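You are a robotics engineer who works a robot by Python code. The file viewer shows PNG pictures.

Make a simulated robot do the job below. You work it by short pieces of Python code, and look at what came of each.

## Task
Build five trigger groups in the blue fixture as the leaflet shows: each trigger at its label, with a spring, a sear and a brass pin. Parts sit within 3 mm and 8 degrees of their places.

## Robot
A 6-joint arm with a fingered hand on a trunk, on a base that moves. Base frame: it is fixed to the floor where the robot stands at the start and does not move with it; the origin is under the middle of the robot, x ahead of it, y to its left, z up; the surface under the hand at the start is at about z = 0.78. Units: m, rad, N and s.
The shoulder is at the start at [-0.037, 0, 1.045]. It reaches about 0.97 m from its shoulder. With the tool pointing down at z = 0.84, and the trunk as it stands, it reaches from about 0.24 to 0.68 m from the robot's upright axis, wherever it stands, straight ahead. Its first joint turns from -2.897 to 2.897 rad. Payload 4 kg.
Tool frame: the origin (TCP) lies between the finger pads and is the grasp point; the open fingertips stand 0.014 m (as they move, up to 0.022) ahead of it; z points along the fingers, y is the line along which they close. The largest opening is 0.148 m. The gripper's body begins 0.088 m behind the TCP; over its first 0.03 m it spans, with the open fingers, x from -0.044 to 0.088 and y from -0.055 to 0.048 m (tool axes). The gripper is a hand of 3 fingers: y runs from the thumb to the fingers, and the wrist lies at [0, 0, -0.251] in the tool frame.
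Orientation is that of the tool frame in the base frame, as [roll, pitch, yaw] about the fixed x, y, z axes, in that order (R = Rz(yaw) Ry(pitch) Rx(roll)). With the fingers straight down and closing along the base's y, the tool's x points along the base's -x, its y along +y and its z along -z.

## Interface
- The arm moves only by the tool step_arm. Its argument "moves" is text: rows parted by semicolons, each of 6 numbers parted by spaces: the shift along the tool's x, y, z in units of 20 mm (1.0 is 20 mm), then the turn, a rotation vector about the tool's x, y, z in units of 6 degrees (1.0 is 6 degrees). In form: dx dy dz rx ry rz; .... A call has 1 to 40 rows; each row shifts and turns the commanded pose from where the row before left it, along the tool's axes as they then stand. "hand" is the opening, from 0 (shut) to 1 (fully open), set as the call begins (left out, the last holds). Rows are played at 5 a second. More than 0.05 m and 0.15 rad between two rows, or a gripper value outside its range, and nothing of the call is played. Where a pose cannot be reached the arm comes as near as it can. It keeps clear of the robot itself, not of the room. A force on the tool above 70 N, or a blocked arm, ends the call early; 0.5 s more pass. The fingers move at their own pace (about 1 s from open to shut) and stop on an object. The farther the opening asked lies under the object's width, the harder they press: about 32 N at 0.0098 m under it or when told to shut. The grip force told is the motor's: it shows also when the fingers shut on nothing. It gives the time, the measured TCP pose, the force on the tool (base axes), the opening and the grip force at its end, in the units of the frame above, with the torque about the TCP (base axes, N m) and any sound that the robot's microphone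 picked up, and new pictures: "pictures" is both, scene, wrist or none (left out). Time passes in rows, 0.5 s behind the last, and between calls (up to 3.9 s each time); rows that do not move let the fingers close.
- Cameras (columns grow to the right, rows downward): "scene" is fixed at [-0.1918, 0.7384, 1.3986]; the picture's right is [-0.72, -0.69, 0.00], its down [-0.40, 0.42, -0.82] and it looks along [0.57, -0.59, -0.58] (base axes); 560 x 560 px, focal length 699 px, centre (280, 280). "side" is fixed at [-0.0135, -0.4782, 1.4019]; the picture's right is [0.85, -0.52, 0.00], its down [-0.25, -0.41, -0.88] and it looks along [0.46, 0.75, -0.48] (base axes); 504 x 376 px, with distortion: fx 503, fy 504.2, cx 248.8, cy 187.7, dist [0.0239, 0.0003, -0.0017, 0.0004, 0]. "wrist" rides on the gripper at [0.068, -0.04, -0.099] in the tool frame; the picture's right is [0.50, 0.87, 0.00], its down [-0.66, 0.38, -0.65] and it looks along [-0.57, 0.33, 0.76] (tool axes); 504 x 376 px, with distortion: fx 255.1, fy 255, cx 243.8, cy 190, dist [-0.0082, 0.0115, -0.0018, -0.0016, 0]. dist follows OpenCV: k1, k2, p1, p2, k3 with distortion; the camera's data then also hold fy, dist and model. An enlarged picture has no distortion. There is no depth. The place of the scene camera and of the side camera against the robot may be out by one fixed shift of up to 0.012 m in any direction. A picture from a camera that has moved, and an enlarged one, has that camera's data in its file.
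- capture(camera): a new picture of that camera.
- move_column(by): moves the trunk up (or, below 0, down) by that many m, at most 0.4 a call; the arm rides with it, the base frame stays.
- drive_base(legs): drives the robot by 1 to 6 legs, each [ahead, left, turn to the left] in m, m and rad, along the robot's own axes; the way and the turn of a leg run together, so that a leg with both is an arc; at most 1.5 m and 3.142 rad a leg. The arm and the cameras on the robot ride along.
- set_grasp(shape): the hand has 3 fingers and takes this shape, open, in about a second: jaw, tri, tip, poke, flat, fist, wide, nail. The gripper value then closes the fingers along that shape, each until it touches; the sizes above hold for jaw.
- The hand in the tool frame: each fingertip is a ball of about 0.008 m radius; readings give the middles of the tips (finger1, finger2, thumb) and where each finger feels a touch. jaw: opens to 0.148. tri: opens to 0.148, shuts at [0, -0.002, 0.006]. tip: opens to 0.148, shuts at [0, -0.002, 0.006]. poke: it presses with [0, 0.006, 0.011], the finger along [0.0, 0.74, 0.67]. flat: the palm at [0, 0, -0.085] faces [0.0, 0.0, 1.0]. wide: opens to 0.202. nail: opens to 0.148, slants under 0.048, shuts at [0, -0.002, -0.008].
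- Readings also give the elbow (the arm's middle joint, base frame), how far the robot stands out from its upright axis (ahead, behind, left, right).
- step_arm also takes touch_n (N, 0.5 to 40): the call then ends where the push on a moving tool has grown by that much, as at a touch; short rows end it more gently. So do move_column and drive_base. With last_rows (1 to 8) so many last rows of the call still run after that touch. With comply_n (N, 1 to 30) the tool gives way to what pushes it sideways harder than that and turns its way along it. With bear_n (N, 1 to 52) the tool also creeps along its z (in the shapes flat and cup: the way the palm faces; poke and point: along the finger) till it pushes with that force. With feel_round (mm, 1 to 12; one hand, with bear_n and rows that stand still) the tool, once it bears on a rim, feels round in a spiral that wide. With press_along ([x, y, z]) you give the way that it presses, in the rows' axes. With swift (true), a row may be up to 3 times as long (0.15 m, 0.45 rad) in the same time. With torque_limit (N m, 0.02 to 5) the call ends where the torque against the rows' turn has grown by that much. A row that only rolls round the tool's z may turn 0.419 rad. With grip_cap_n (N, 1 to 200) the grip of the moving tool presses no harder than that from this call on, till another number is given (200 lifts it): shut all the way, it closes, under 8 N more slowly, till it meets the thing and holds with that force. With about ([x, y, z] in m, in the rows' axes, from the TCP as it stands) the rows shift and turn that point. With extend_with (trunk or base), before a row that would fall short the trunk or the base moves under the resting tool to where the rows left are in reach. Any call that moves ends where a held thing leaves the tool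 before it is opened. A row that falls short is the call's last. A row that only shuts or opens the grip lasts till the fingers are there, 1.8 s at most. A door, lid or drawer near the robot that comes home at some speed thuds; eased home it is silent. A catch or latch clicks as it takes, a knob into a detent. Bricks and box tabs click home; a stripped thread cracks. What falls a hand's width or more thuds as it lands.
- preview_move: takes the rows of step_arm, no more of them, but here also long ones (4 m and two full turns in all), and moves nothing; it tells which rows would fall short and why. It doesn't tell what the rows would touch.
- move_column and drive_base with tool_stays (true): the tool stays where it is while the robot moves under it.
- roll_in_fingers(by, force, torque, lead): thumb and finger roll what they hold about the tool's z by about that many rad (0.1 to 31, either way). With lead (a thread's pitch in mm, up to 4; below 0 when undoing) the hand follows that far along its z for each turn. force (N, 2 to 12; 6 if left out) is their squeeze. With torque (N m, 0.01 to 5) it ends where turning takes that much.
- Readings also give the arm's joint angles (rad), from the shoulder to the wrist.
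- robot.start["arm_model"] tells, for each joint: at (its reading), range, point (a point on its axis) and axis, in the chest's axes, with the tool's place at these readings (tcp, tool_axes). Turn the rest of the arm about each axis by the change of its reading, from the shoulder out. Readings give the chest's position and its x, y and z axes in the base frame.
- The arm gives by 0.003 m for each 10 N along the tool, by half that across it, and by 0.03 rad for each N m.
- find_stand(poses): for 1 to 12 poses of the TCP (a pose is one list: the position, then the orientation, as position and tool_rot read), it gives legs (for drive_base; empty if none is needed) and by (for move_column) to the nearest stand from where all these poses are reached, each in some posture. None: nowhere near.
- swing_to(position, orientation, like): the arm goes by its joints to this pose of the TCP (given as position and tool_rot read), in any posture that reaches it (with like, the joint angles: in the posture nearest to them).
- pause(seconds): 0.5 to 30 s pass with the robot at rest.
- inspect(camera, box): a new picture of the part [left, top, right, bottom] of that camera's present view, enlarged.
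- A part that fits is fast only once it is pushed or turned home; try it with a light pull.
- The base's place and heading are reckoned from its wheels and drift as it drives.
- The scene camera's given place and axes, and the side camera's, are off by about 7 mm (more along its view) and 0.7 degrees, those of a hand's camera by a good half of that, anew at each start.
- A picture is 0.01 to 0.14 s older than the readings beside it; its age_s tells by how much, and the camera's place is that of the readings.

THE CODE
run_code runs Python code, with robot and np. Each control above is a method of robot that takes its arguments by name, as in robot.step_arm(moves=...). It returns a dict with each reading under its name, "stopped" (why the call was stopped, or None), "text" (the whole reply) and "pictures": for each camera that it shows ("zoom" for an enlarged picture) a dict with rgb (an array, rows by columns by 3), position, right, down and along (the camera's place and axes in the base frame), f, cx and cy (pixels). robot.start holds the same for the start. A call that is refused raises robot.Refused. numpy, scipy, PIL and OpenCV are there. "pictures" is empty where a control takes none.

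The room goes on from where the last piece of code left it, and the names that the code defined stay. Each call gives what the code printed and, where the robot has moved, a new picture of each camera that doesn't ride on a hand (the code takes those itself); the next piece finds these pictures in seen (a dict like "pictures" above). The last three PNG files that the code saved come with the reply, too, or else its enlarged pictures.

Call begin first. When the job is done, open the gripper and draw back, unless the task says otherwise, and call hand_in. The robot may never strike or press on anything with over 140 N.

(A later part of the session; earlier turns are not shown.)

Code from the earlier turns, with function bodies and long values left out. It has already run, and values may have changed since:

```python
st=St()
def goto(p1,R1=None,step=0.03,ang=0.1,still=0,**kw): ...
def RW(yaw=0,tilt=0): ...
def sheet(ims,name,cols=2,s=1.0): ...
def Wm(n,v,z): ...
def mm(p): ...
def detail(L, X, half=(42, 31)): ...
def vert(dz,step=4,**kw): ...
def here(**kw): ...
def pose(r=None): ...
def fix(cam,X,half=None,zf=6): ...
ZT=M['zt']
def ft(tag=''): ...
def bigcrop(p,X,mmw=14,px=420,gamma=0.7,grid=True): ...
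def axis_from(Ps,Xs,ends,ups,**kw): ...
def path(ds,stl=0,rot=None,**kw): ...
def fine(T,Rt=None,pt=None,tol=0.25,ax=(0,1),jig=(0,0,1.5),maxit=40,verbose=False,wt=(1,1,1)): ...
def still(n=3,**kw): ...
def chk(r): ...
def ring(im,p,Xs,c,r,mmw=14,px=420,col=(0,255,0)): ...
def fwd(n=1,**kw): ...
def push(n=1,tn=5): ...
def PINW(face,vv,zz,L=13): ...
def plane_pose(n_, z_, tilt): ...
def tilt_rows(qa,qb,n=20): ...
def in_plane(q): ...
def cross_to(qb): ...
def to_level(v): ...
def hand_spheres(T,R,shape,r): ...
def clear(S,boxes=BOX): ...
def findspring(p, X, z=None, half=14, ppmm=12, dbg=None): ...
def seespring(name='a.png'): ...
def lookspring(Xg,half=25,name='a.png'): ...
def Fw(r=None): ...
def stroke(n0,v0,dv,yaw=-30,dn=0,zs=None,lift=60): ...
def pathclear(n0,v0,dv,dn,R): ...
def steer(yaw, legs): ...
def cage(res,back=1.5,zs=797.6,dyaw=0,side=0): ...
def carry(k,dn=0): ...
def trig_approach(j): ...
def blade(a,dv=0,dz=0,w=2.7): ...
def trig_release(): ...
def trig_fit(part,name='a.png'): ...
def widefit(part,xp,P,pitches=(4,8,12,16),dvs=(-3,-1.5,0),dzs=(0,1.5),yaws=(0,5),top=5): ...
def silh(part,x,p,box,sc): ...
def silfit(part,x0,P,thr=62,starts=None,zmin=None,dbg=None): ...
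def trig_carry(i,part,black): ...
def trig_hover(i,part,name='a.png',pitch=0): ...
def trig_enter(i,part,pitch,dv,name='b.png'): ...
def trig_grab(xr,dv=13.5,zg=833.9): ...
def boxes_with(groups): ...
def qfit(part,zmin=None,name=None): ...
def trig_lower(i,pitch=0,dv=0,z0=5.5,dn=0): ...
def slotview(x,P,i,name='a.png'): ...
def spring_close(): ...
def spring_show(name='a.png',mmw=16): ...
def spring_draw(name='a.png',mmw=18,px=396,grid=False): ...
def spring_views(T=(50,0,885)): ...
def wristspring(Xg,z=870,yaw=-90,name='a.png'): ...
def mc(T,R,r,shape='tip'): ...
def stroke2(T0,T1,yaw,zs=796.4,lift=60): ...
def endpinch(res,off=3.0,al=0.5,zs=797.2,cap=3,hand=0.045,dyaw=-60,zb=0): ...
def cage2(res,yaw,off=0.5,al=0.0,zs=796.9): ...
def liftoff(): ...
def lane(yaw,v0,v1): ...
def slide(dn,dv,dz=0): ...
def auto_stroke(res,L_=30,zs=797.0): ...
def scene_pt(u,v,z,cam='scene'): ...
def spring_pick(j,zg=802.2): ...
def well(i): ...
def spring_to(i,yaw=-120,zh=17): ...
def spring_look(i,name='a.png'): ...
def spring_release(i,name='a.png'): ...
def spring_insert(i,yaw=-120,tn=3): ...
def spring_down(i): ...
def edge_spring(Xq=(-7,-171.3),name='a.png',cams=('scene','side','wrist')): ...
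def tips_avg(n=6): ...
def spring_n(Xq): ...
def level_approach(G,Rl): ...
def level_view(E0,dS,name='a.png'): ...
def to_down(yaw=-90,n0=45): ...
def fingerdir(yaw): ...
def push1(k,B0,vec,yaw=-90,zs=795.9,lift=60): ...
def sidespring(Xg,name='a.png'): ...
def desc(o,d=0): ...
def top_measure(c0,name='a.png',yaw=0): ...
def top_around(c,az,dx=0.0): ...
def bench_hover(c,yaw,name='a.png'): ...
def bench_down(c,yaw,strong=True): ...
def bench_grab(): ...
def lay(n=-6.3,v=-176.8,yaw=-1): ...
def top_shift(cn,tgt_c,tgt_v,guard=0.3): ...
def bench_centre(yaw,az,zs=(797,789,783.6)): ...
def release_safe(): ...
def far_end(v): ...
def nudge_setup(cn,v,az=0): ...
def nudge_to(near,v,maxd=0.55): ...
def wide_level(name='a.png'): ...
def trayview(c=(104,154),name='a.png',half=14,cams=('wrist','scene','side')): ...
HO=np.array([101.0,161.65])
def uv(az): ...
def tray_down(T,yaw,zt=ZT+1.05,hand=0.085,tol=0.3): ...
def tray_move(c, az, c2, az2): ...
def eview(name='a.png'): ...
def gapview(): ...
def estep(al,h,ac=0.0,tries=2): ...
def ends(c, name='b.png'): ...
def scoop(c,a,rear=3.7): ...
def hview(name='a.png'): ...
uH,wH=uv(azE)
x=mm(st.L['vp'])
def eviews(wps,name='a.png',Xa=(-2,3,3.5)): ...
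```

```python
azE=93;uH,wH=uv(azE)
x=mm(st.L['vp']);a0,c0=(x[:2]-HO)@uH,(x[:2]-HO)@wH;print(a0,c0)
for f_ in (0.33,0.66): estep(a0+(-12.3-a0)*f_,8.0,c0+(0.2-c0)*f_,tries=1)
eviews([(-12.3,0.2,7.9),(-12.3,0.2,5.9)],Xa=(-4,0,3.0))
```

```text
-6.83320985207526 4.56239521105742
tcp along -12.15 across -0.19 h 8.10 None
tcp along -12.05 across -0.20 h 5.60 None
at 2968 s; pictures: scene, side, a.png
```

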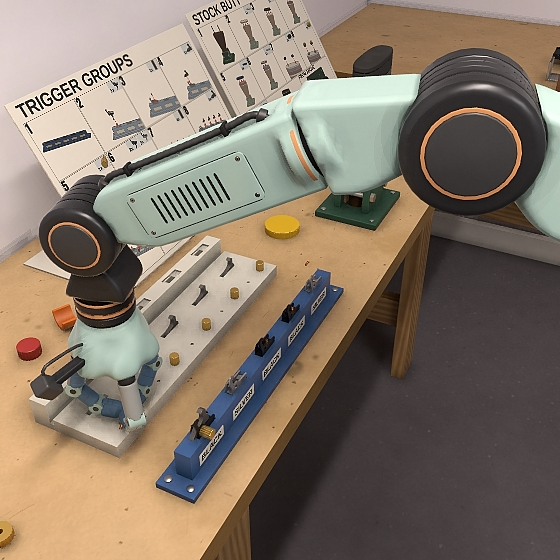

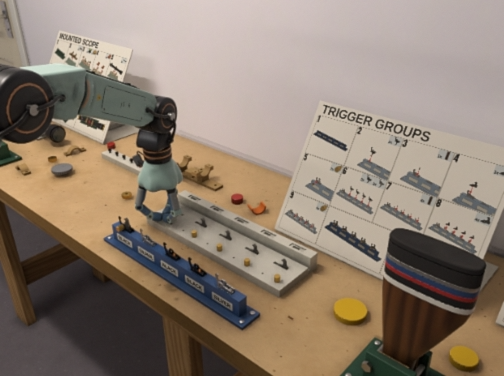

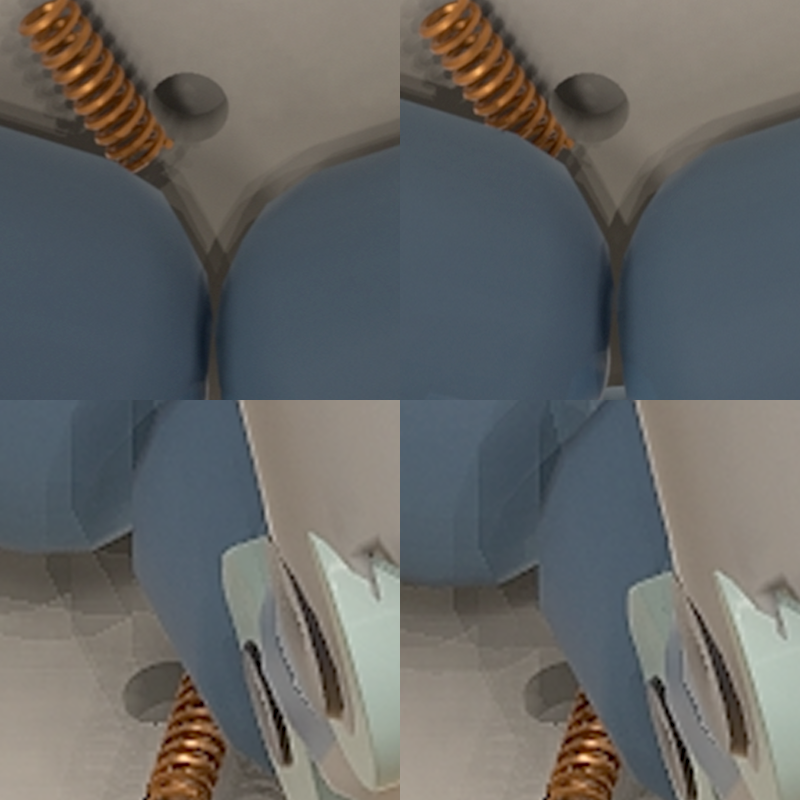

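```python
chk(vert(6,step=1.5));still(4,hand=0.12,grip_cap_n=4);chk(goto(Wm(100,160,ZT+14),RW(-95),step=0.004,ang=0.08,still=2));here()
c,a=ends(np.array([97,164.]));print(c,a)
scoop(c,a,rear=3.4);hview()
```

```text
{'c': array([ 96.47, 164.57]), 'az': -66.8, 'L': 11.3, 'W': 3.2}
[ 96.37151452 164.79978383] 113.2
fine 14 err [-0.12  0.08  0.17] [-0.6 -3.7 -2.9]
down [ 0.   -0.06  0.17] [0.3 0.3 0.7] None None
 r [9.4 8.3 6.2] z [-8.4 -8.2 -7.7] w 0.0 gf 1.9 F [-0.3, 0.5, -0.2] touch [[2.8, 1.1, -2.6], None, [-1.1, -1.9, -3.1]]
tcp along -4.70 across 1.59 h 1.57
at 2994 s; pictures: scene, side, b.png, a.png
```

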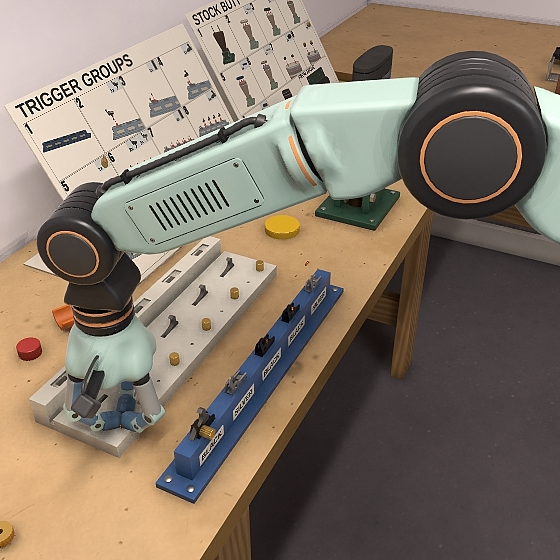

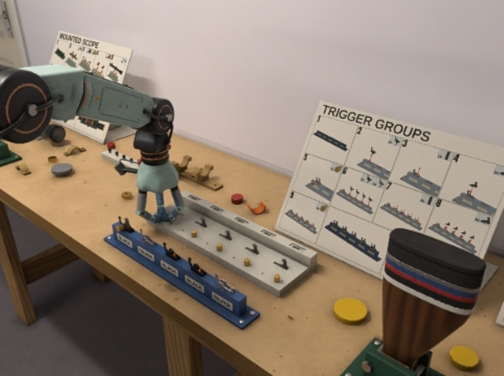

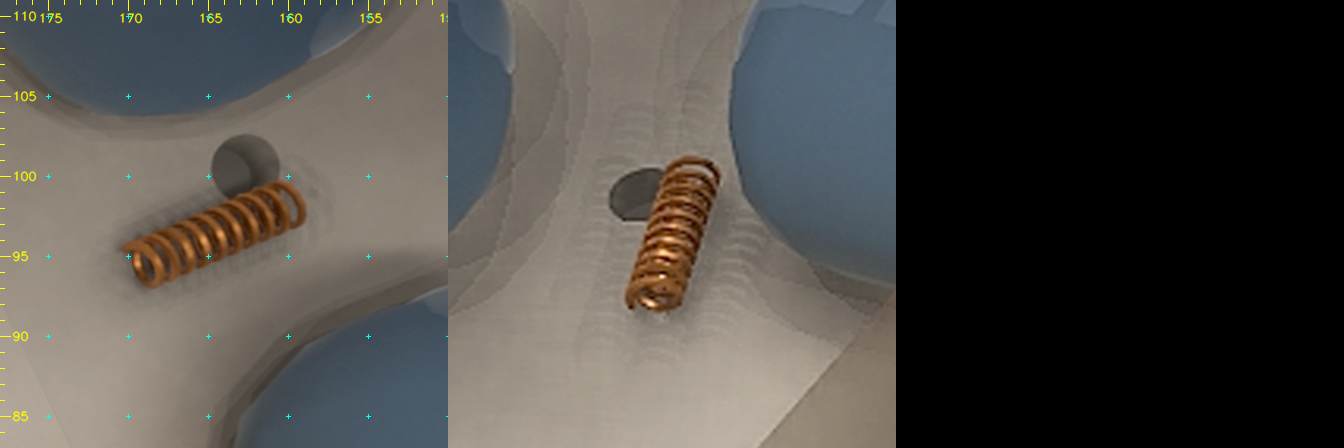

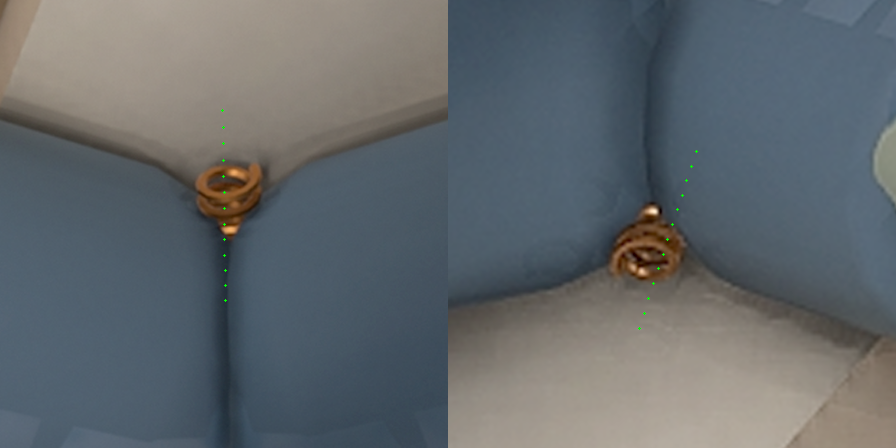

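```python
azE=116;uH,wH=uv(azE)
chk(vert(2,step=1));T=HO-13.2*uH
chk(goto(Wm(*T,ZT+4),RW(azE-210),step=0.003,ang=0.05,still=1))
x=fine((*T,ZT+3.6),RW(azE-210),None,0.3,ax=(0,1,2),wt=(1,1,1),maxit=12);ft()
still(6,hand=0.0205);ft();here()
eviews([(-13.2,0,3.6),(-13.2,0,2.6),(-13.2,0,1.6)],Xa=(-4,0,2.5));still(4);ft()
```

```text
fine 9 err [-0.11  0.32  0.16] [ 0.5 -2.   2.4]
 r [9.4 8.3 6.2] z [-8.4 -8.2 -7.7] w 0.0 gf 1.8 F [0.3, -1.0, -0.5] touch [[3.6, 0.9, -3.5], None, [-1.0, -2.3, -3.5]]
 r [10.3 10.1  8.8] z [-7.4 -8.3 -7.9] w 0.0039 gf 0.1 F [0.2, 0.1, 1.3] touch None
tcp along -13.56 across 0.02 h 3.56 None
tcp along -13.55 across 0.06 h 2.50 None
tcp along -13.53 across 0.04 h 1.66 None
 r [10.3 10.1  8.8] z [-7.4 -8.3 -7.9] w 0.0036 gf 0.0 F [-0.8, 0.2, 0.4] touch None
at 3009 s; pictures: scene, side, a.png
```

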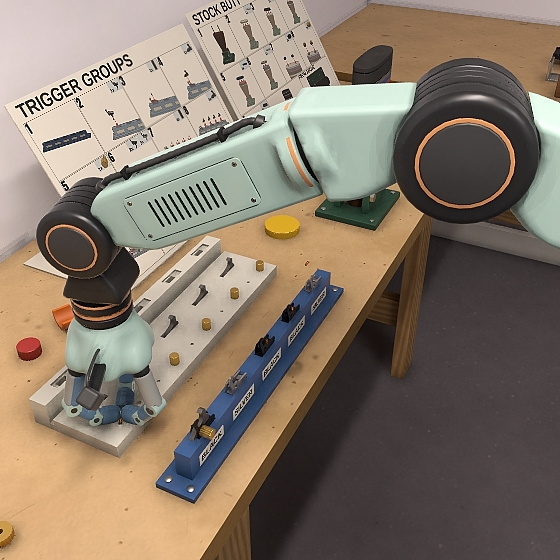

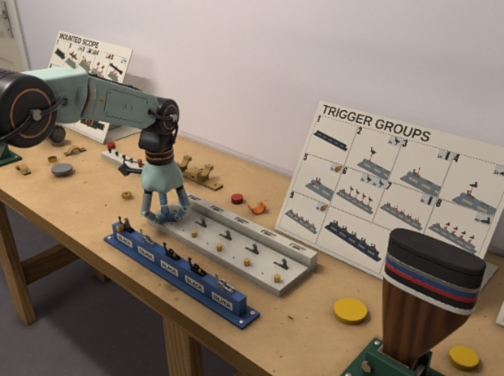

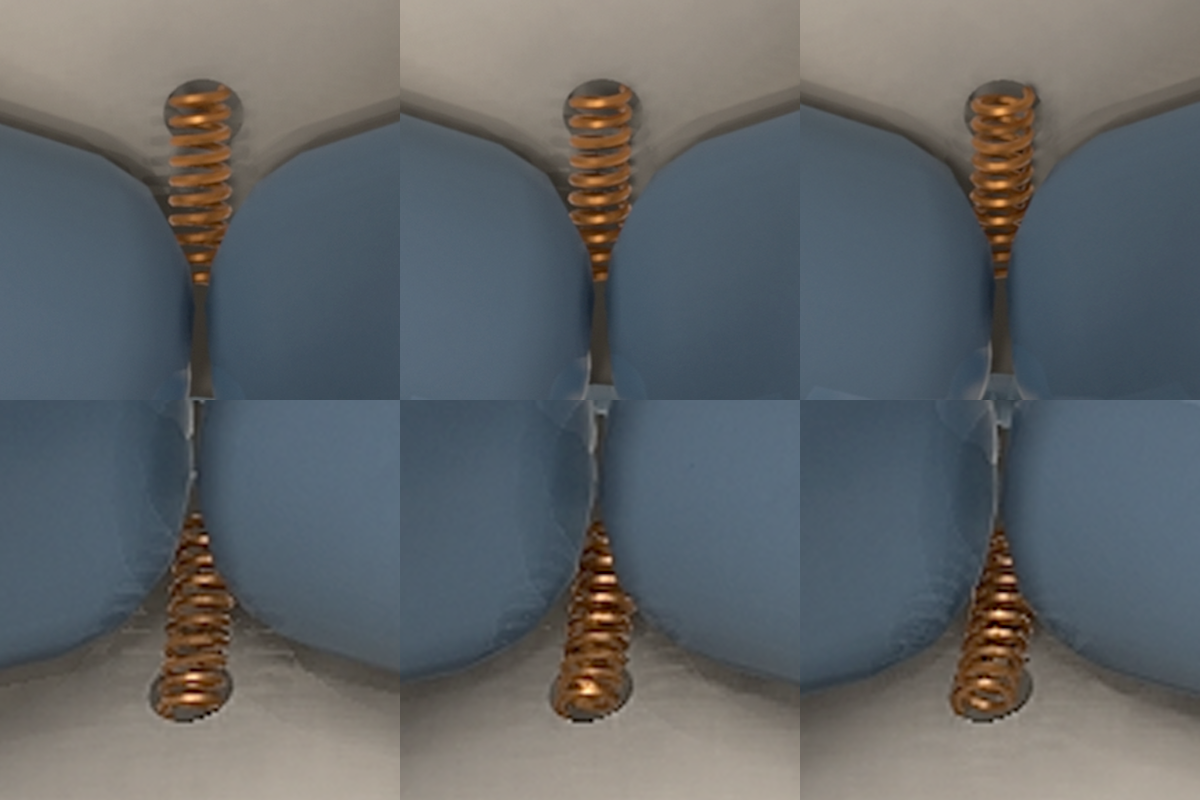

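```python
estep(-12.5,2.6,0);eviews([(-12.5,0,3.6),(-11.5,0,4.6),(-10.5,0,4.6)],Xa=(-3,0,3))
```

```text
tcp along -12.51 across 0.14 h 3.74 None
tcp along -11.38 across 0.21 h 4.74 None
tcp along -10.32 across 0.23 h 4.74 None
at 3012 s; pictures: scene, side, a.png
```

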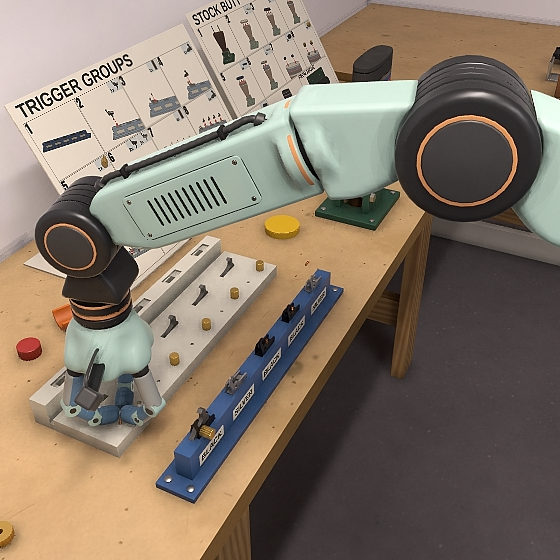

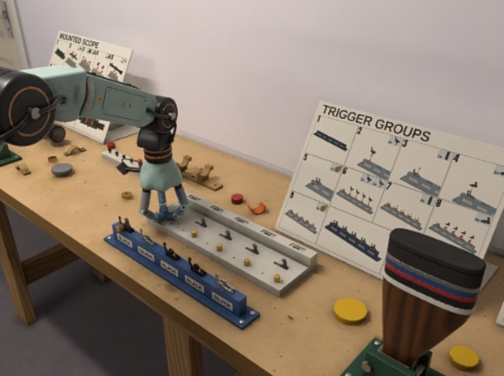

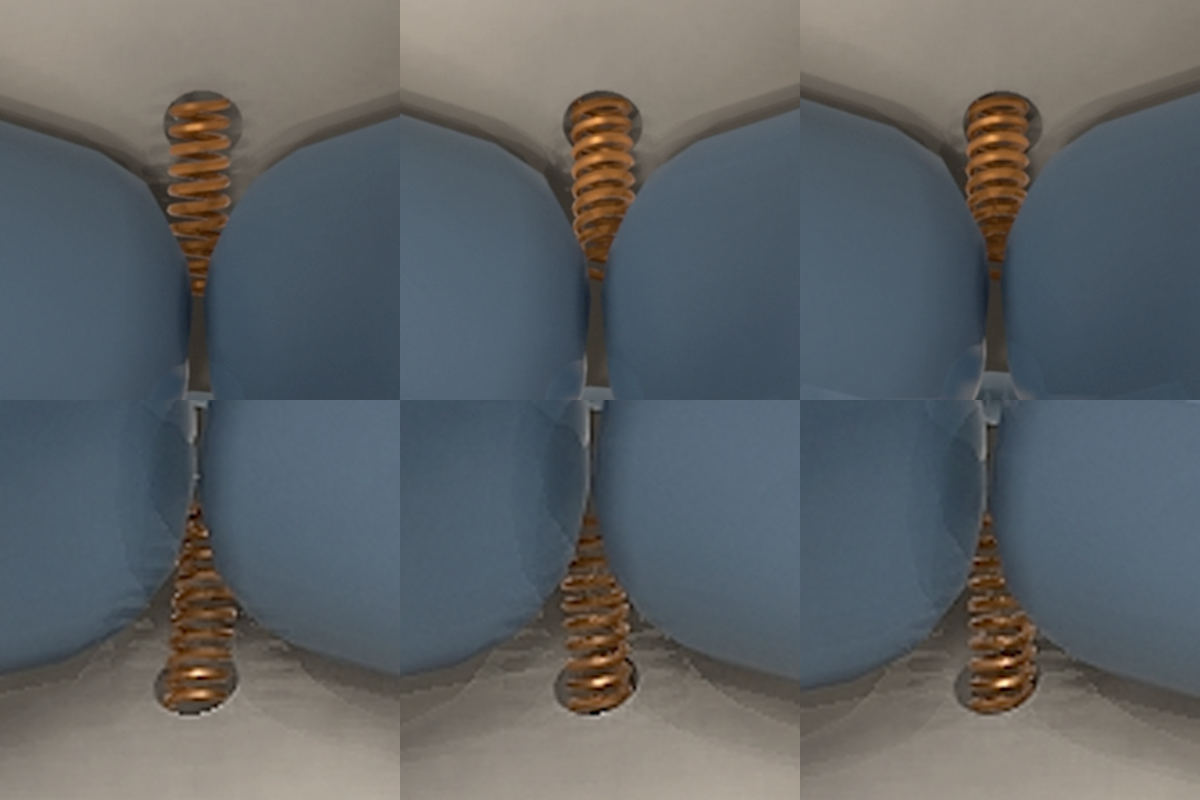

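```python
eviews([(-9.4,0,4.7),(-8.4,0,4.7)],Xa=(-3,0,3))
```

```text
tcp along -9.26 across 0.27 h 4.83 None
tcp along -8.23 across 0.30 h 4.87 None
at 3014 s; pictures: scene, side, a.png
```

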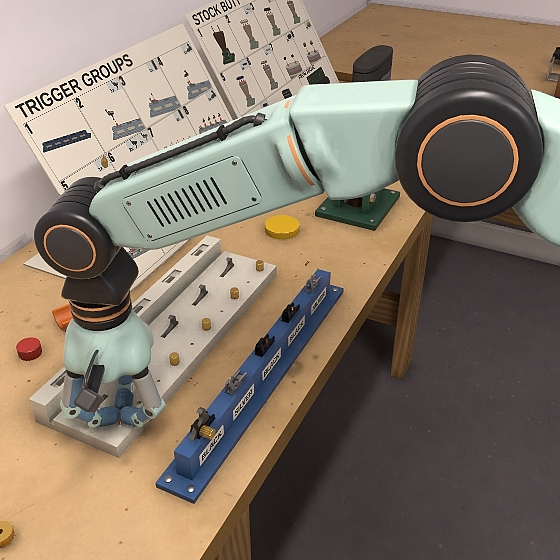

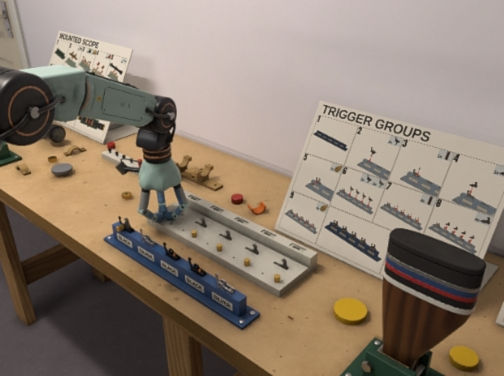

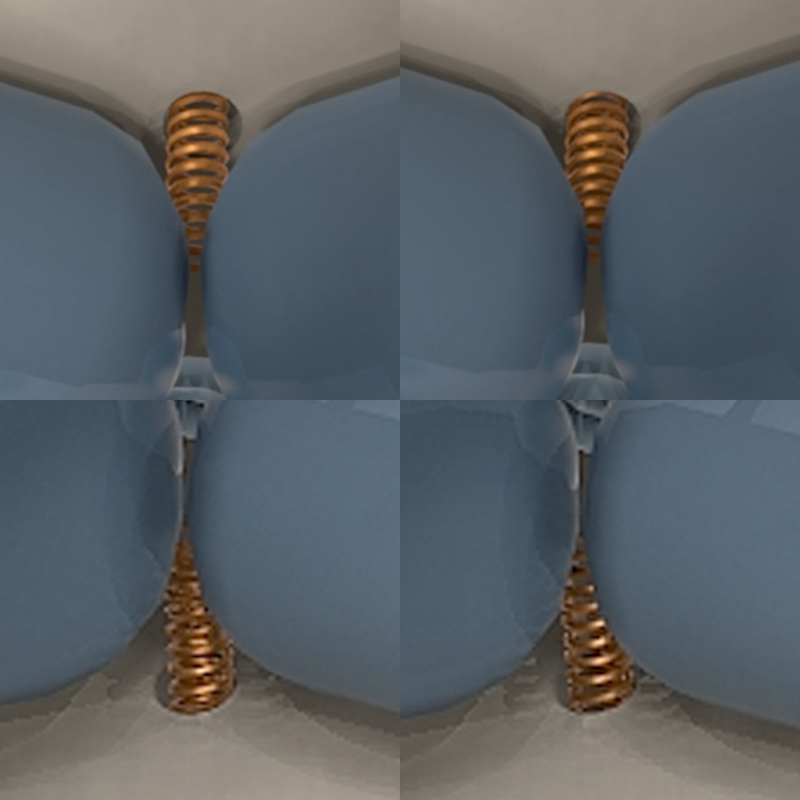

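```python
eviews([(-7.2,0.2,4.8),(-10.2,0.2,4.8),(-14,0.2,4.8)],Xa=(-3,0,3))
```

```text
tcp along -7.25 across 0.33 h 4.81 None
tcp along -10.26 across 0.29 h 4.90 None
tcp along -14.59 across 0.79 h 4.77 None
at 3018 s; pictures: scene, side, a.png
```

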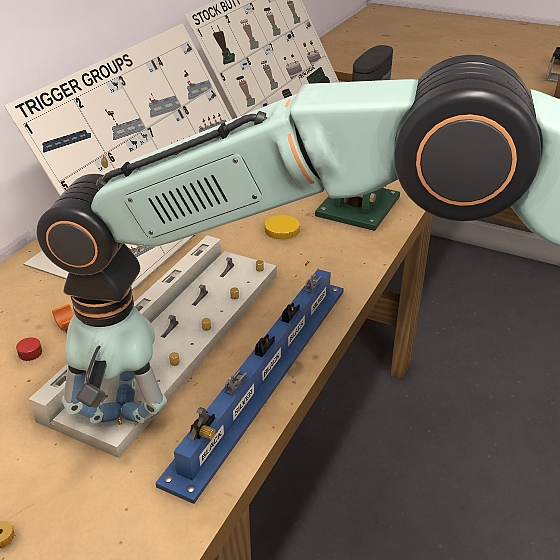

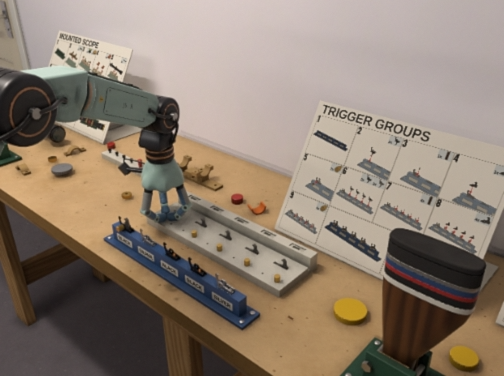

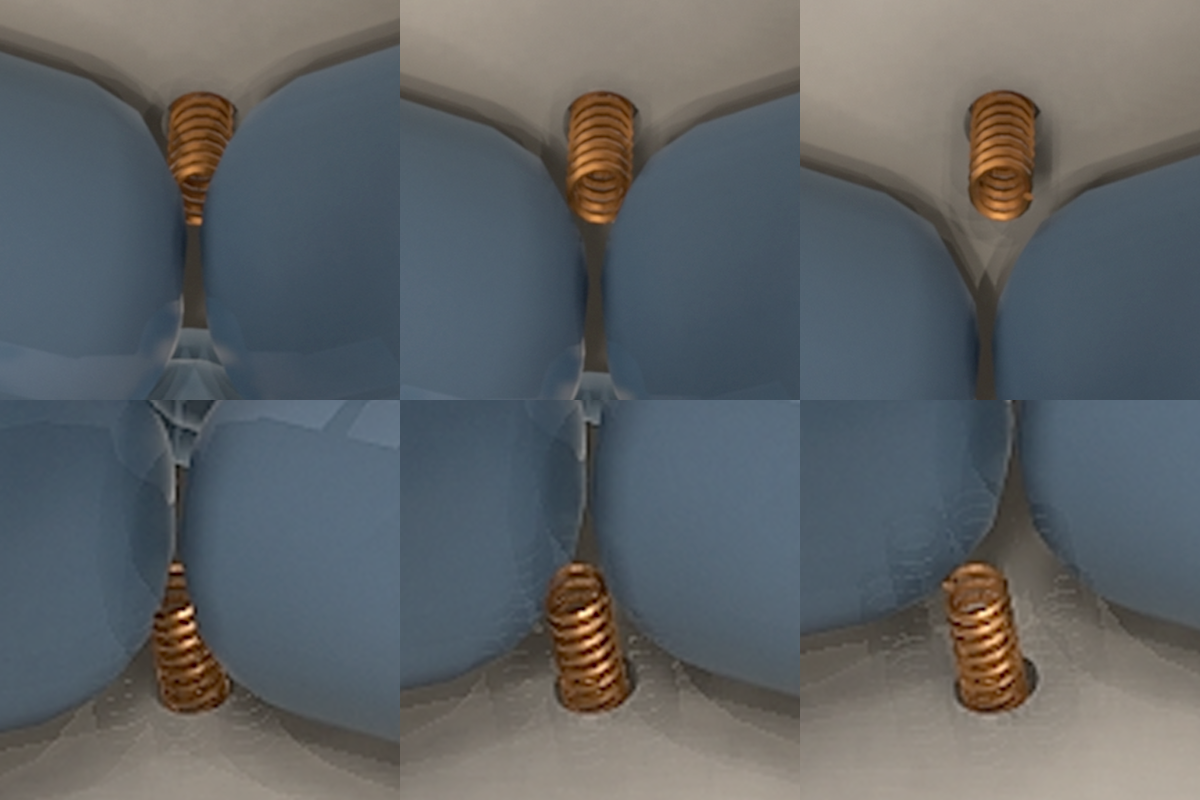

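```python
def spring_pick2(c,zg=802.2):
    Rg=RW(-90);T=np.array([*c,zg])
    x=here();chk(goto(Wm(x[0],x[1],ZT+22),step=0.004));chk(goto(Wm(*c,ZT+24),Rg,step=0.006,ang=0.1,hand=0.07,still=2));here()
    Xq=np.array([*c,804.7]);Ps=[detail(st.L,Xq,(40,30)),fix('scene',Xq,half=(20,20))];ims=[ring(bigcrop(p,Xq,16,400,grid=False),p,Xq,Xq,1.65,16,400) for p in Ps]
    x=fine((*c,zg+8),Rg,None,0.28,ax=(0,1,2),wt=(1,1,0.8),maxit=25)
    r=vert(round(T[2]-x[2])+1,step=2,touch_n=4,stl=2);x=here()
    for k in range(6):
        if x[2]>T[2]+0.5 and not r['stopped']: r=vert(-0.6,touch_n=4,stl=2);x=here()
    print('at',(x-T).round(2),r['stopped'],r.get('touch'))
    pw=detail(st.L,Xq);ims.append(ring(bigcrop(pw,Xq,16,400,grid=False),pw,Xq,Xq,1.65,16,400));sheet(ims,'a.png',3)
    return x-T
e=spring_pick2((100.8,162.1))
```

```text
fine 2 err [-0.17  0.22 -0.15] [ 0.8 -2.9  2. ]
at [ 0.02 -0.22  0.08] None None
at 3026 s; pictures: scene, side, a.png
```

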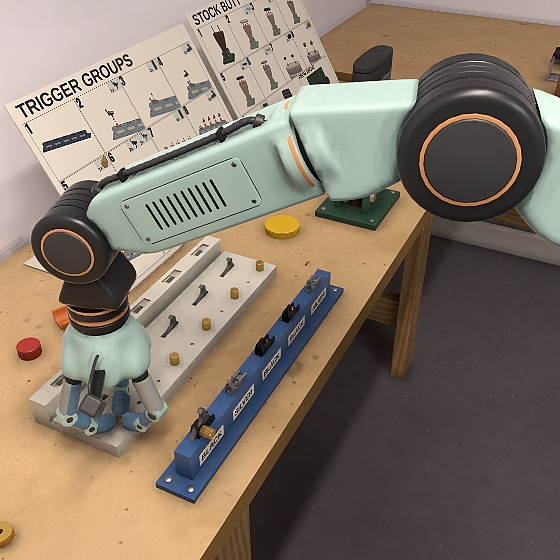

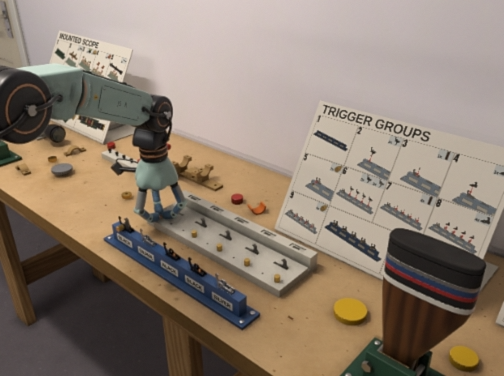

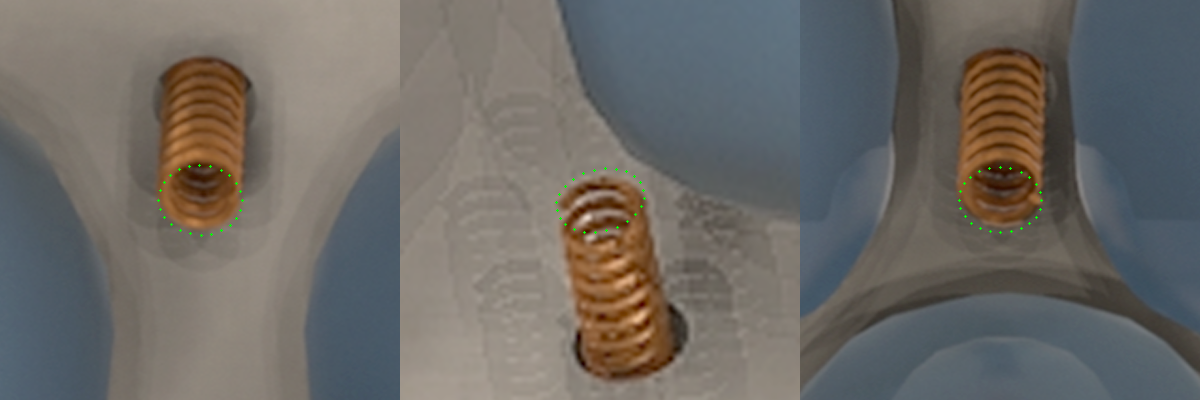

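```python
sb=np.array([-0.5,-0.2,8.7]);sd=np.array([0,0,1.])
spring_close()
if st.r.get('touch'):
    spring_look(1)
```

```text
r [8.2 7.1 6. ] z [-7.6 -8.3 -8.2] w 0.0 gf 3.9 F [-1.0, -1.0, 3.2] touch [[2.4, 1.7, -1.9], [-1.9, 0.0, -1.1], [-1.1, -1.0, -0.5]]
tips r [7.9 7.1 6. ] z [-8.2 -8.3 -8.2] w 0.0 gf 3.5 F [ 0.  -0.2 -0.1] touch [[1.5, 1.0, -0.9], [-2.2, 0.2, -1.0], [-1.4, -1.0, -1.0]]
[[0.0016, 0.0002, -0.0011], [-0.0029, 0.0008, -0.001], [-0.0009, -0.0013, -0.0008]]
at 3039 s; pictures: scene, side, a.png
```

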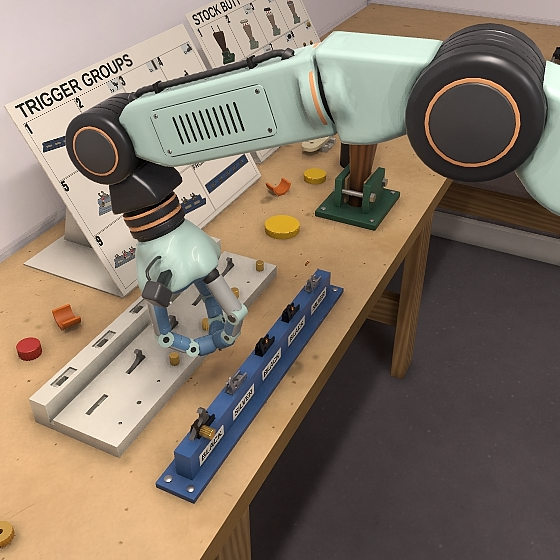

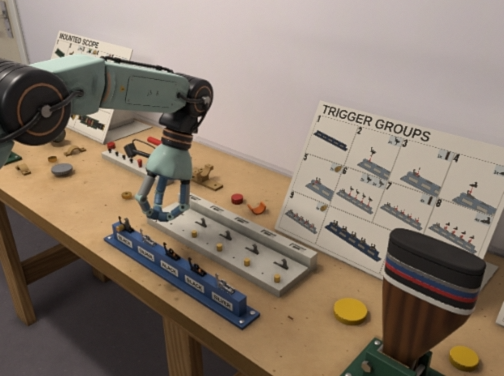

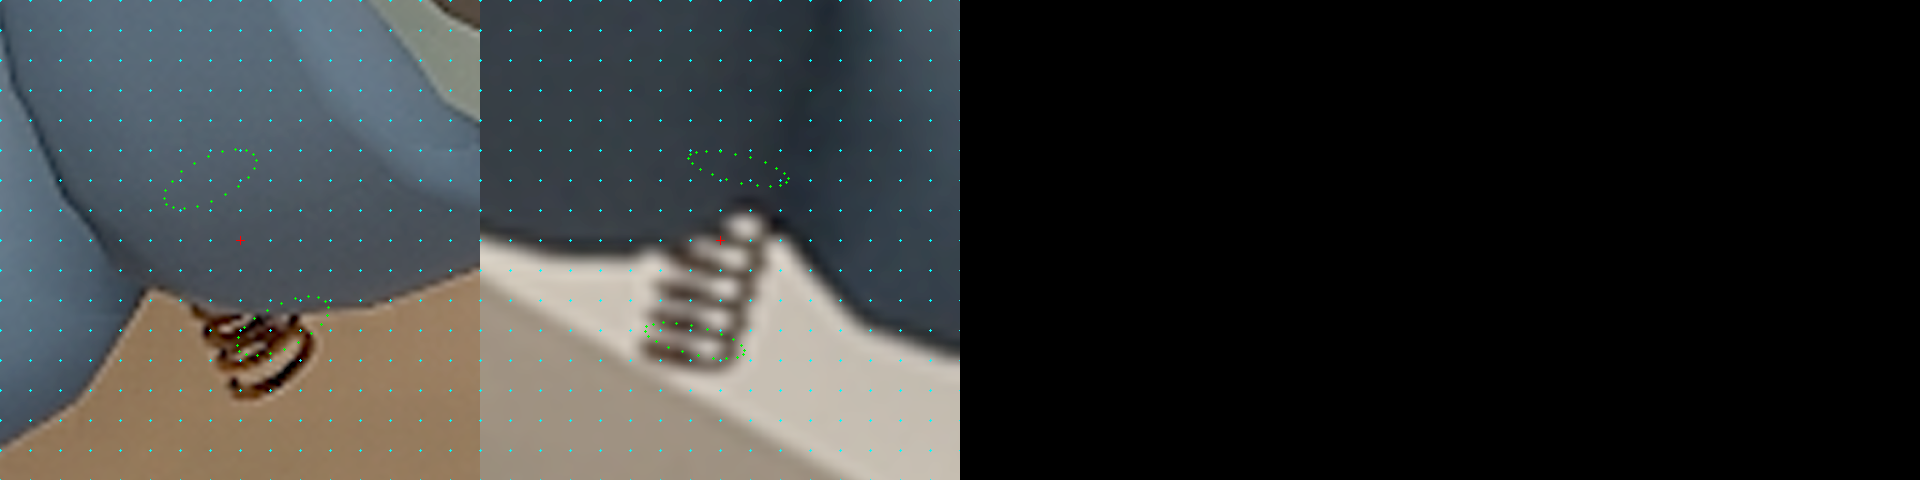

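```python
sb,sd=axis_from(st.allp,st.Xs,[(272,364),(208,357)],[(242,303),(230,272)],mmw=16,px=480)
spring_draw('b.png',16,480)
e=spring_insert(1)
X=well(1)+[0,0,3];Ps=[fix('scene',X),fix('side',X)];sheet([bigcrop(p,X,26,480,gamma=0.6,grid=False) for p in Ps],'a.png',2)
```

```text
end [0.26 0.28 9.64] dir [ 0.006 -0.002  1.   ] deg [ 0.3 -0.1] gap 0.08 at z=8.5 [0.25 0.28 8.5 ]
fine 1 err [ 0.12  0.21 -0.46] 
[-0.09 -0.26  4.81] tcp 18.53 [-0.2  0.6  0.2] None [[0.0024, -0.0004, -0.0013], [-0.0019, 0.0003, -0.0008], [-0.0014, -0.0011, -0.0016]]
[-0.1  -0.22  3.84] tcp 17.57 [-0.5 -0.8 -0.8] None [[0.0023, 0.0008, -0.0019], [-0.0023, 0.0015, -0.0008], [-0.0015, -0.001, -0.0011]]
[-0.16 -0.15  2.89] tcp 16.61 [-0.3 -0.7  0.4] None [[0.0021, 0.0011, -0.001], [-0.0016, 0.0007, -0.0006], [-0.0011, -0.0014, -0.0012]]
[-0.18 -0.21  1.74] tcp 15.46 [-1.3  1.  -0.7] None [[0.002, 0.0005, -0.0011], [-0.0019, 0.001, -0.0007], [-0.001, -0.0008, -0.0011]]
[-0.21 -0.19  0.63] tcp 14.36 [ 1.  -0.4 -0.3] None [[0.0011, 0.0012, -0.0016], [-0.002, 0.0017, -0.0012], [-0.0014, -0.0004, -0.0011]]
[-0.2  -0.16 -0.39] tcp 13.33 [ 0.6  1.1 -0.2] None [[0.0025, 0.0019, -0.0005], [-0.0018, 0.0012, -0.0011], [-0.001, -0.0011, 0.0001]]
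[-0.24 -0.14 -0.32] tcp 13.4 [-0.6  0.4  0.4] None [[0.002, 0.0007, -0.0011], [-0.0028, 0.0002, -0.0012], [-0.0014, -0.0009, -0.0012]]
[-0.2  -0.11 -1.85] tcp 11.87 [ 0.5 -0.9 -0.4] None [[0.0021, 0.0011, -0.0012], [-0.0015, 0.001, -0.0007], [-0.0008, -0.0012, -0.0007]]
at 3053 s; pictures: scene, side, b.png, a.png
```

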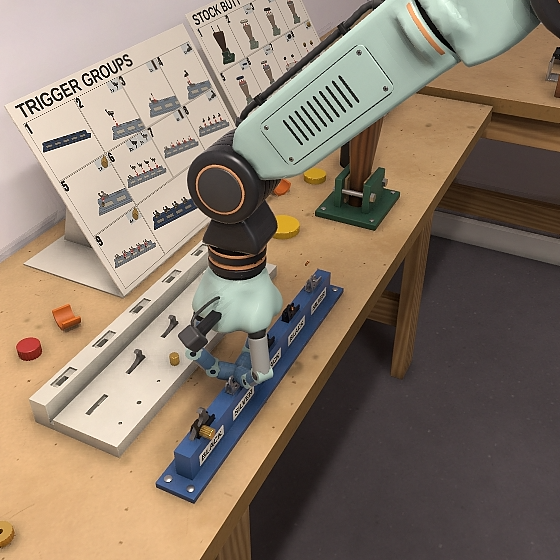

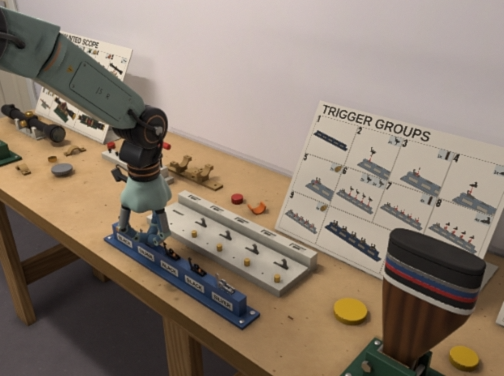

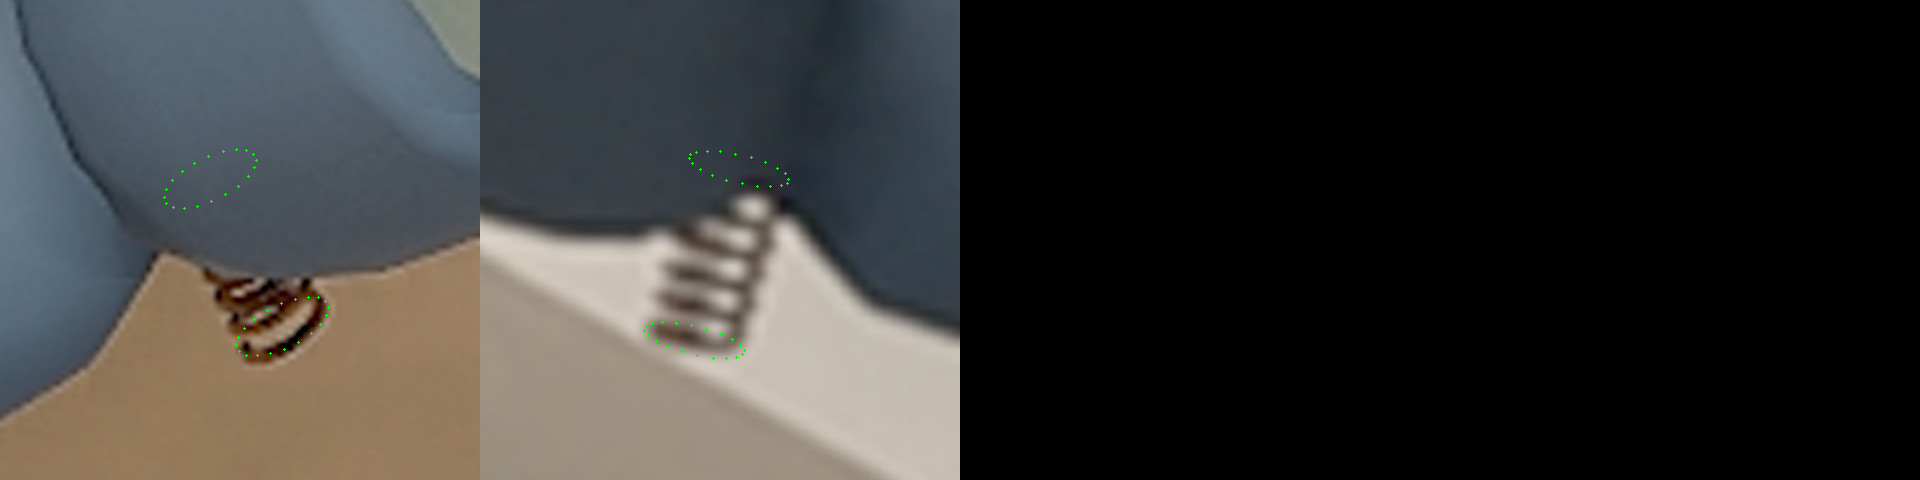

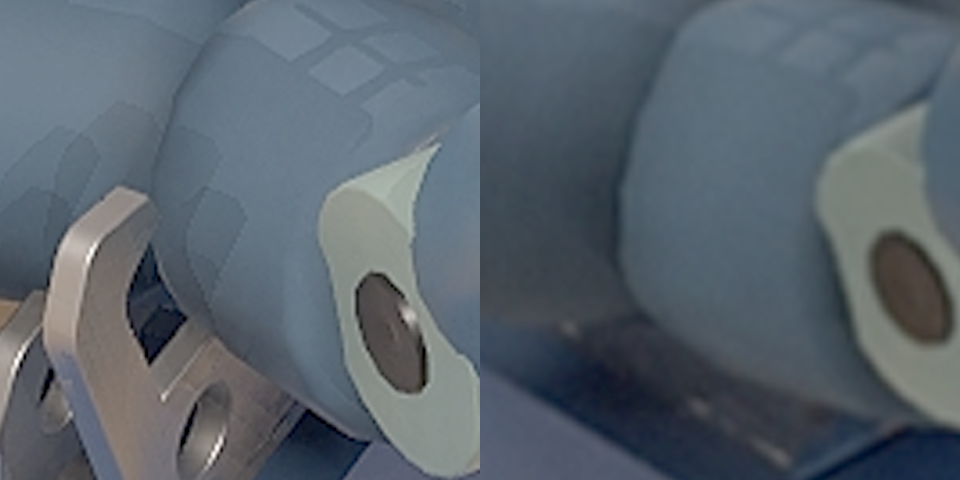

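```python
spring_release(1)
```

```text
r [10.6 11.   9.1] z [-7.9 -8.2 -8.6] w 0.0031 gf 0.1 F [-0.5, -0.1, 0.6] touch None
None None
at 3058 s; pictures: scene, side, a.png
```

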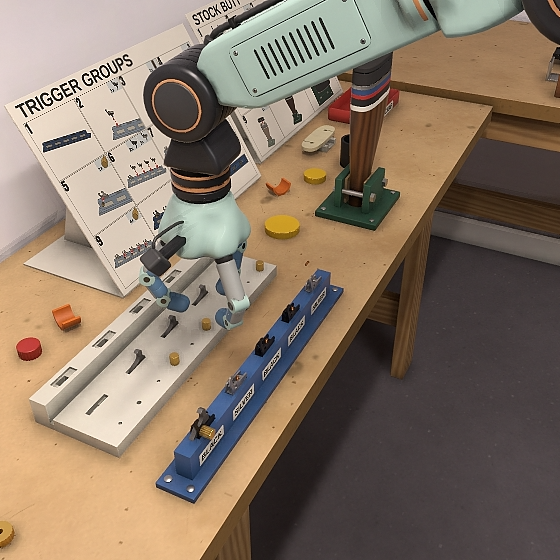

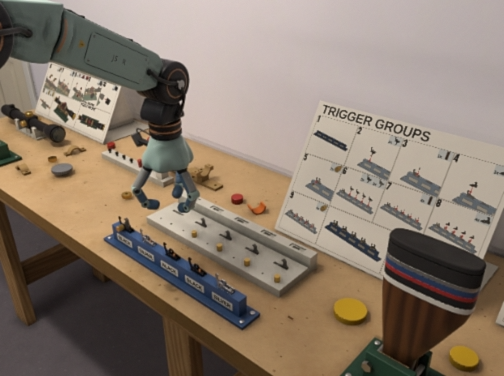

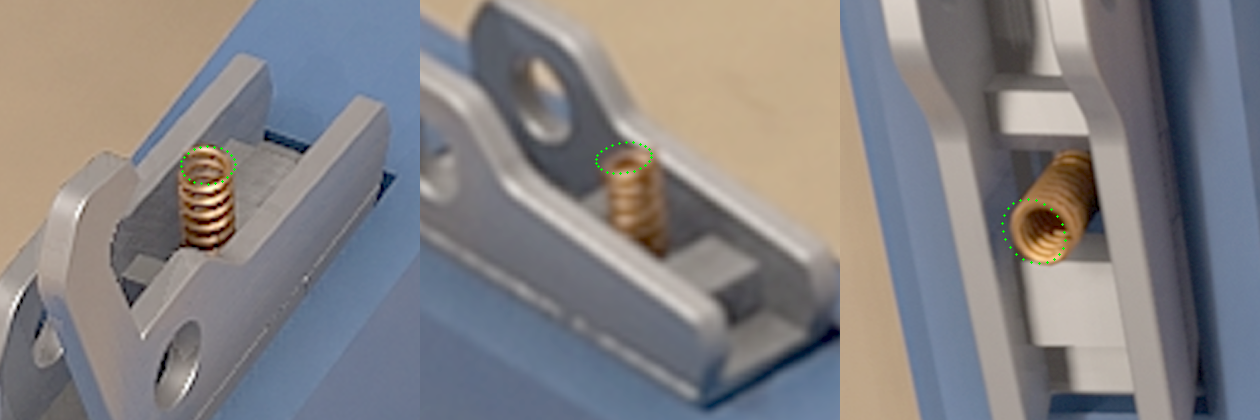

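```python
cB=np.array([54.55,-246.2]);print(mc((*cB,779.4),RW(-90),14,'nail'))
chk(goto(Wm(*cB,890),RW(-90),step=0.025,ang=0.1,hand=0.085,grip_cap_n=5));chk(goto(Wm(*cB,835),RW(-90),step=0.01,still=2,touch_n=5));here();res,im=seespring();print(mm(pose()[0]).round(2))
azB=res['az']%180
if abs(azB-90)>3: chk(goto(Wm(*cB,835),RW(azB-180),still=2))
al,ay=bench_centre(azB-180,azB)
```

```text
{}
weak loc {'n': 43, 'med': 0.13506077110752096, 'inl': 0.9534883720930233, 'x': array([ 0.58,  1.12, -0.78,  0.04,  0.3 , -0.63]), 'sd': array([0.34, 0.15, 0.49, 1.93, 1.94, 1.61]), 'score': 6.782185002693334}
tcp [  56.27 -244.31  837.3 ] spring {'c': array([  54.44, -246.56]), 'az': -89.0, 'L': 12.0, 'W': 3.4} [-1.8 -2.3]
[  53.89 -245.21  838.08]
weak loc {'n': 43, 'med': 0.14479460505267835, 'inl': 0.9767441860465116, 'x': array([ 0.57,  1.19, -0.77,  0.05,  0.29, -0.67]), 'sd': array([0.34, 0.15, 0.49, 1.93, 1.94, 1.61]), 'score': 6.790974196434404}
tcp [  56.25 -244.34  837.41] spring {'c': array([  54.44, -246.55]), 'az': -89.0, 'L': 11.9, 'W': 3.4} [-1.8 -2.2]
weak loc {'n': 29, 'med': 0.07183506137408444, 'inl': 1.0, 'x': array([-0.21, -0.16, -0.35, -0.06,  0.02, -0.36]), 'sd': array([0.49, 0.11, 0.66, 1.97, 1.92, 1.56]), 'score': 4.336752861609262}
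tcp [  54.9  -246.79  795.93] spring {'c': array([  54.55, -246.59]), 'az': -88.7, 'L': 12.6, 'W': 4.0} [-0.4  0.2]
z 796.3 along 0.21 tool y -0.35 None None
weak loc {'n': 31, 'med': 0.06653044694771508, 'inl': 0.9032258064516129, 'x': array([ 0.29,  0.32,  0.22,  0.06, -0.07, -0.4 ]), 'sd': array([0.73, 0.12, 0.97, 1.97, 1.98, 1.59]), 'score': 3.570278802444363}
tcp [  55.09 -246.88  788.5 ] spring {'c': array([  54.75, -246.31]), 'az': -89.1, 'L': 12.8, 'W': 4.3} [-0.3  0.6]
z 788.3 along 0.57 tool y -0.33 None None
weak loc {'n': 28, 'med': 0.05656717801317776, 'inl': 1.0, 'x': array([ 0.71,  0.19,  0.56,  0.11, -0.05, -0.37]), 'sd': array([0.75, 0.13, 0.95, 1.97, 1.98, 1.66]), 'score': 3.5393116557655806}
tcp [  54.3  -245.82  784.94] spring {'c': array([  54.04, -247.11]), 'az': -88.8, 'L': 13.1, 'W': 4.4} [-0.3 -1.3]
z 784.4 along -1.29 tool y -0.29 None None
at 3071 s; pictures: scene, side, a.png
```

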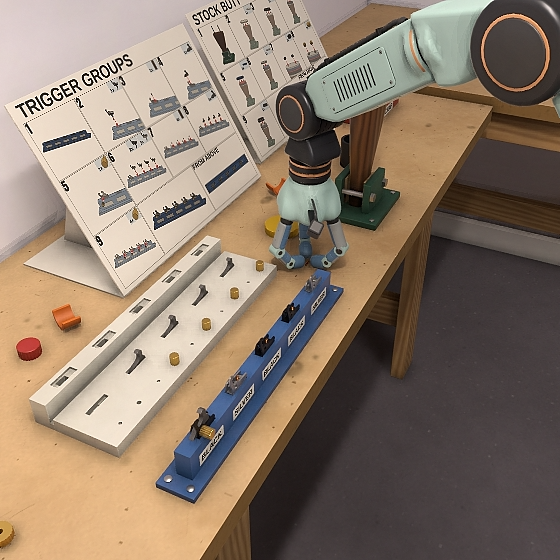

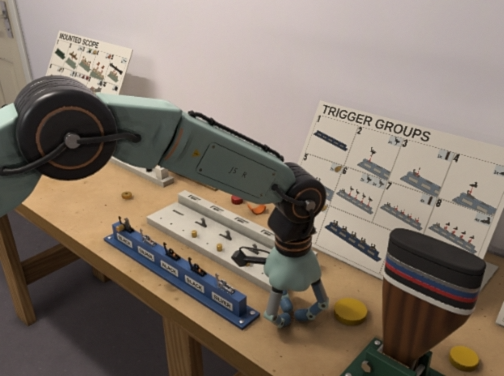

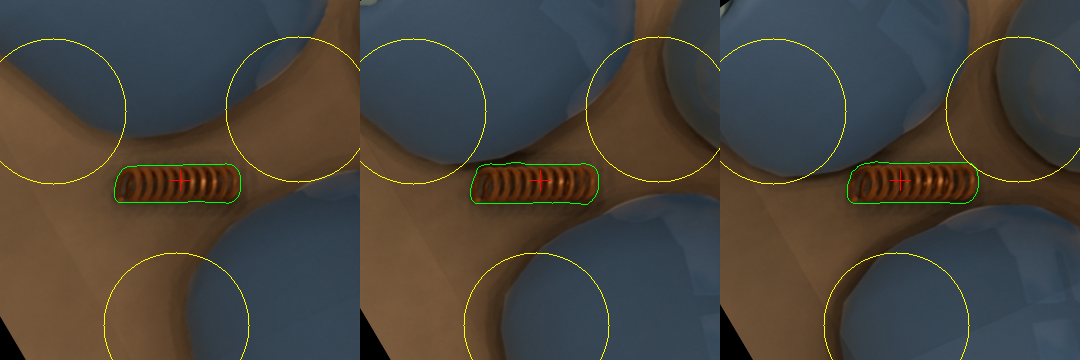

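```python
for k in range(4):
    path([(0.2,-0.8 if al<0 else 0.8,0)],stl=2);here();res,im=seespring();d=res['c']-mm(st.L['vp'])[:2];al=d[1];print(d.round(2))
    if abs(al)<0.6: break
if abs(al)<0.7 and bench_grab():
    x=mm(pose()[0]);chk(goto(Wm(x[0],x[1],845),step=0.012))
    chk(goto(Wm(95,-150,845),RW(-80),step=0.02,ang=0.1));chk(goto(Wm(108,150,830),RW(-64),step=0.022,ang=0.1))
    r=chk(goto(Wm(109,150,808),RW(-64),step=0.008,still=1,touch_n=4));ft();x=here();print(x.round(2))
    r=chk(vert(ZT+2-x[2],step=1.5,stl=1,touch_n=3));x=here()
    for k in range(3):
        if x[2]<ZT+1.35 or r['stopped'] or Fw()[2]>1.8: break
        r=chk(vert(-0.8,stl=2,touch_n=2.5));x=here()
    print(x.round(2),r['stopped']);ft()
    still(5,hand=0.045);still(3,hand=0.1);here();chk(vert(4,step=1));chk(vert(8,step=3))
    chk(goto(Wm(107,146,ZT+14),RW(-94),step=0.004,ang=0.08,hand=0.12,still=2));here()
    c,a=ends(np.array([106,150.]),'a.png');print(c,a)
```

```text
weak loc {'n': 29, 'med': 0.07115340021377309, 'inl': 1.0, 'x': array([ 0.39,  0.43,  0.31,  0.08, -0.04, -0.35]), 'sd': array([0.75, 0.11, 0.95, 1.97, 1.98, 1.58]), 'score': 3.690929768572707}
tcp [  55.27 -246.85  784.09] spring {'c': array([  54.36, -246.73]), 'az': -88.7, 'L': 13.1, 'W': 4.3} [-0.9  0.1]
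[-0.91  0.12]
None 779.08 [-0.4 -0.1  2.9]
 r [9.7 9.8 9.2] z [-9.2 -8.3 -8. ] w 0.0032 gf 5.2 F [-0.1, 0.5, 1.8] touch [[4.6, 0.3, -1.9], [-6.4, 1.1, -1.5], [-0.8, -2.3, -2.9]]
 r [9.7 9.8 9.2] z [-9.2 -8.3 -8. ] w 0.0033 gf 4.0 F [-0.5, 0.4, 0.8] touch [[5.2, -0.8, -2.8], [-5.1, -0.7, -1.5], [0.0, -3.2, -3.7]]
 r [8.6 9.6 9.5] z [-8.3 -8.3 -7.8] w 0.0028 gf 3.0 F [0.3, -0.1, 0.7] touch [[5.4, -0.6, -3.3], [-5.3, -1.1, -2.4], [1.6, -3.1, -3.7]]
[109.75 149.97 805.42]
[109.62 149.85 797.6 ] None
 r [9.7 8.6 8.8] z [-9.2 -8.6 -8.5] w 0.0033 gf 3.6 F [-1.2, 0.3, 0.3] touch [[4.8, -1.1, -3.6], [-5.5, -1.6, -2.4], [-0.7, -3.5, -3.7]]
{'c': array([107.48, 148.69]), 'az': -63.7, 'L': 12.3, 'W': 3.1}
[107.3692322  148.91412161] 116.3
at 3092 s; pictures: scene, side, a.png
```

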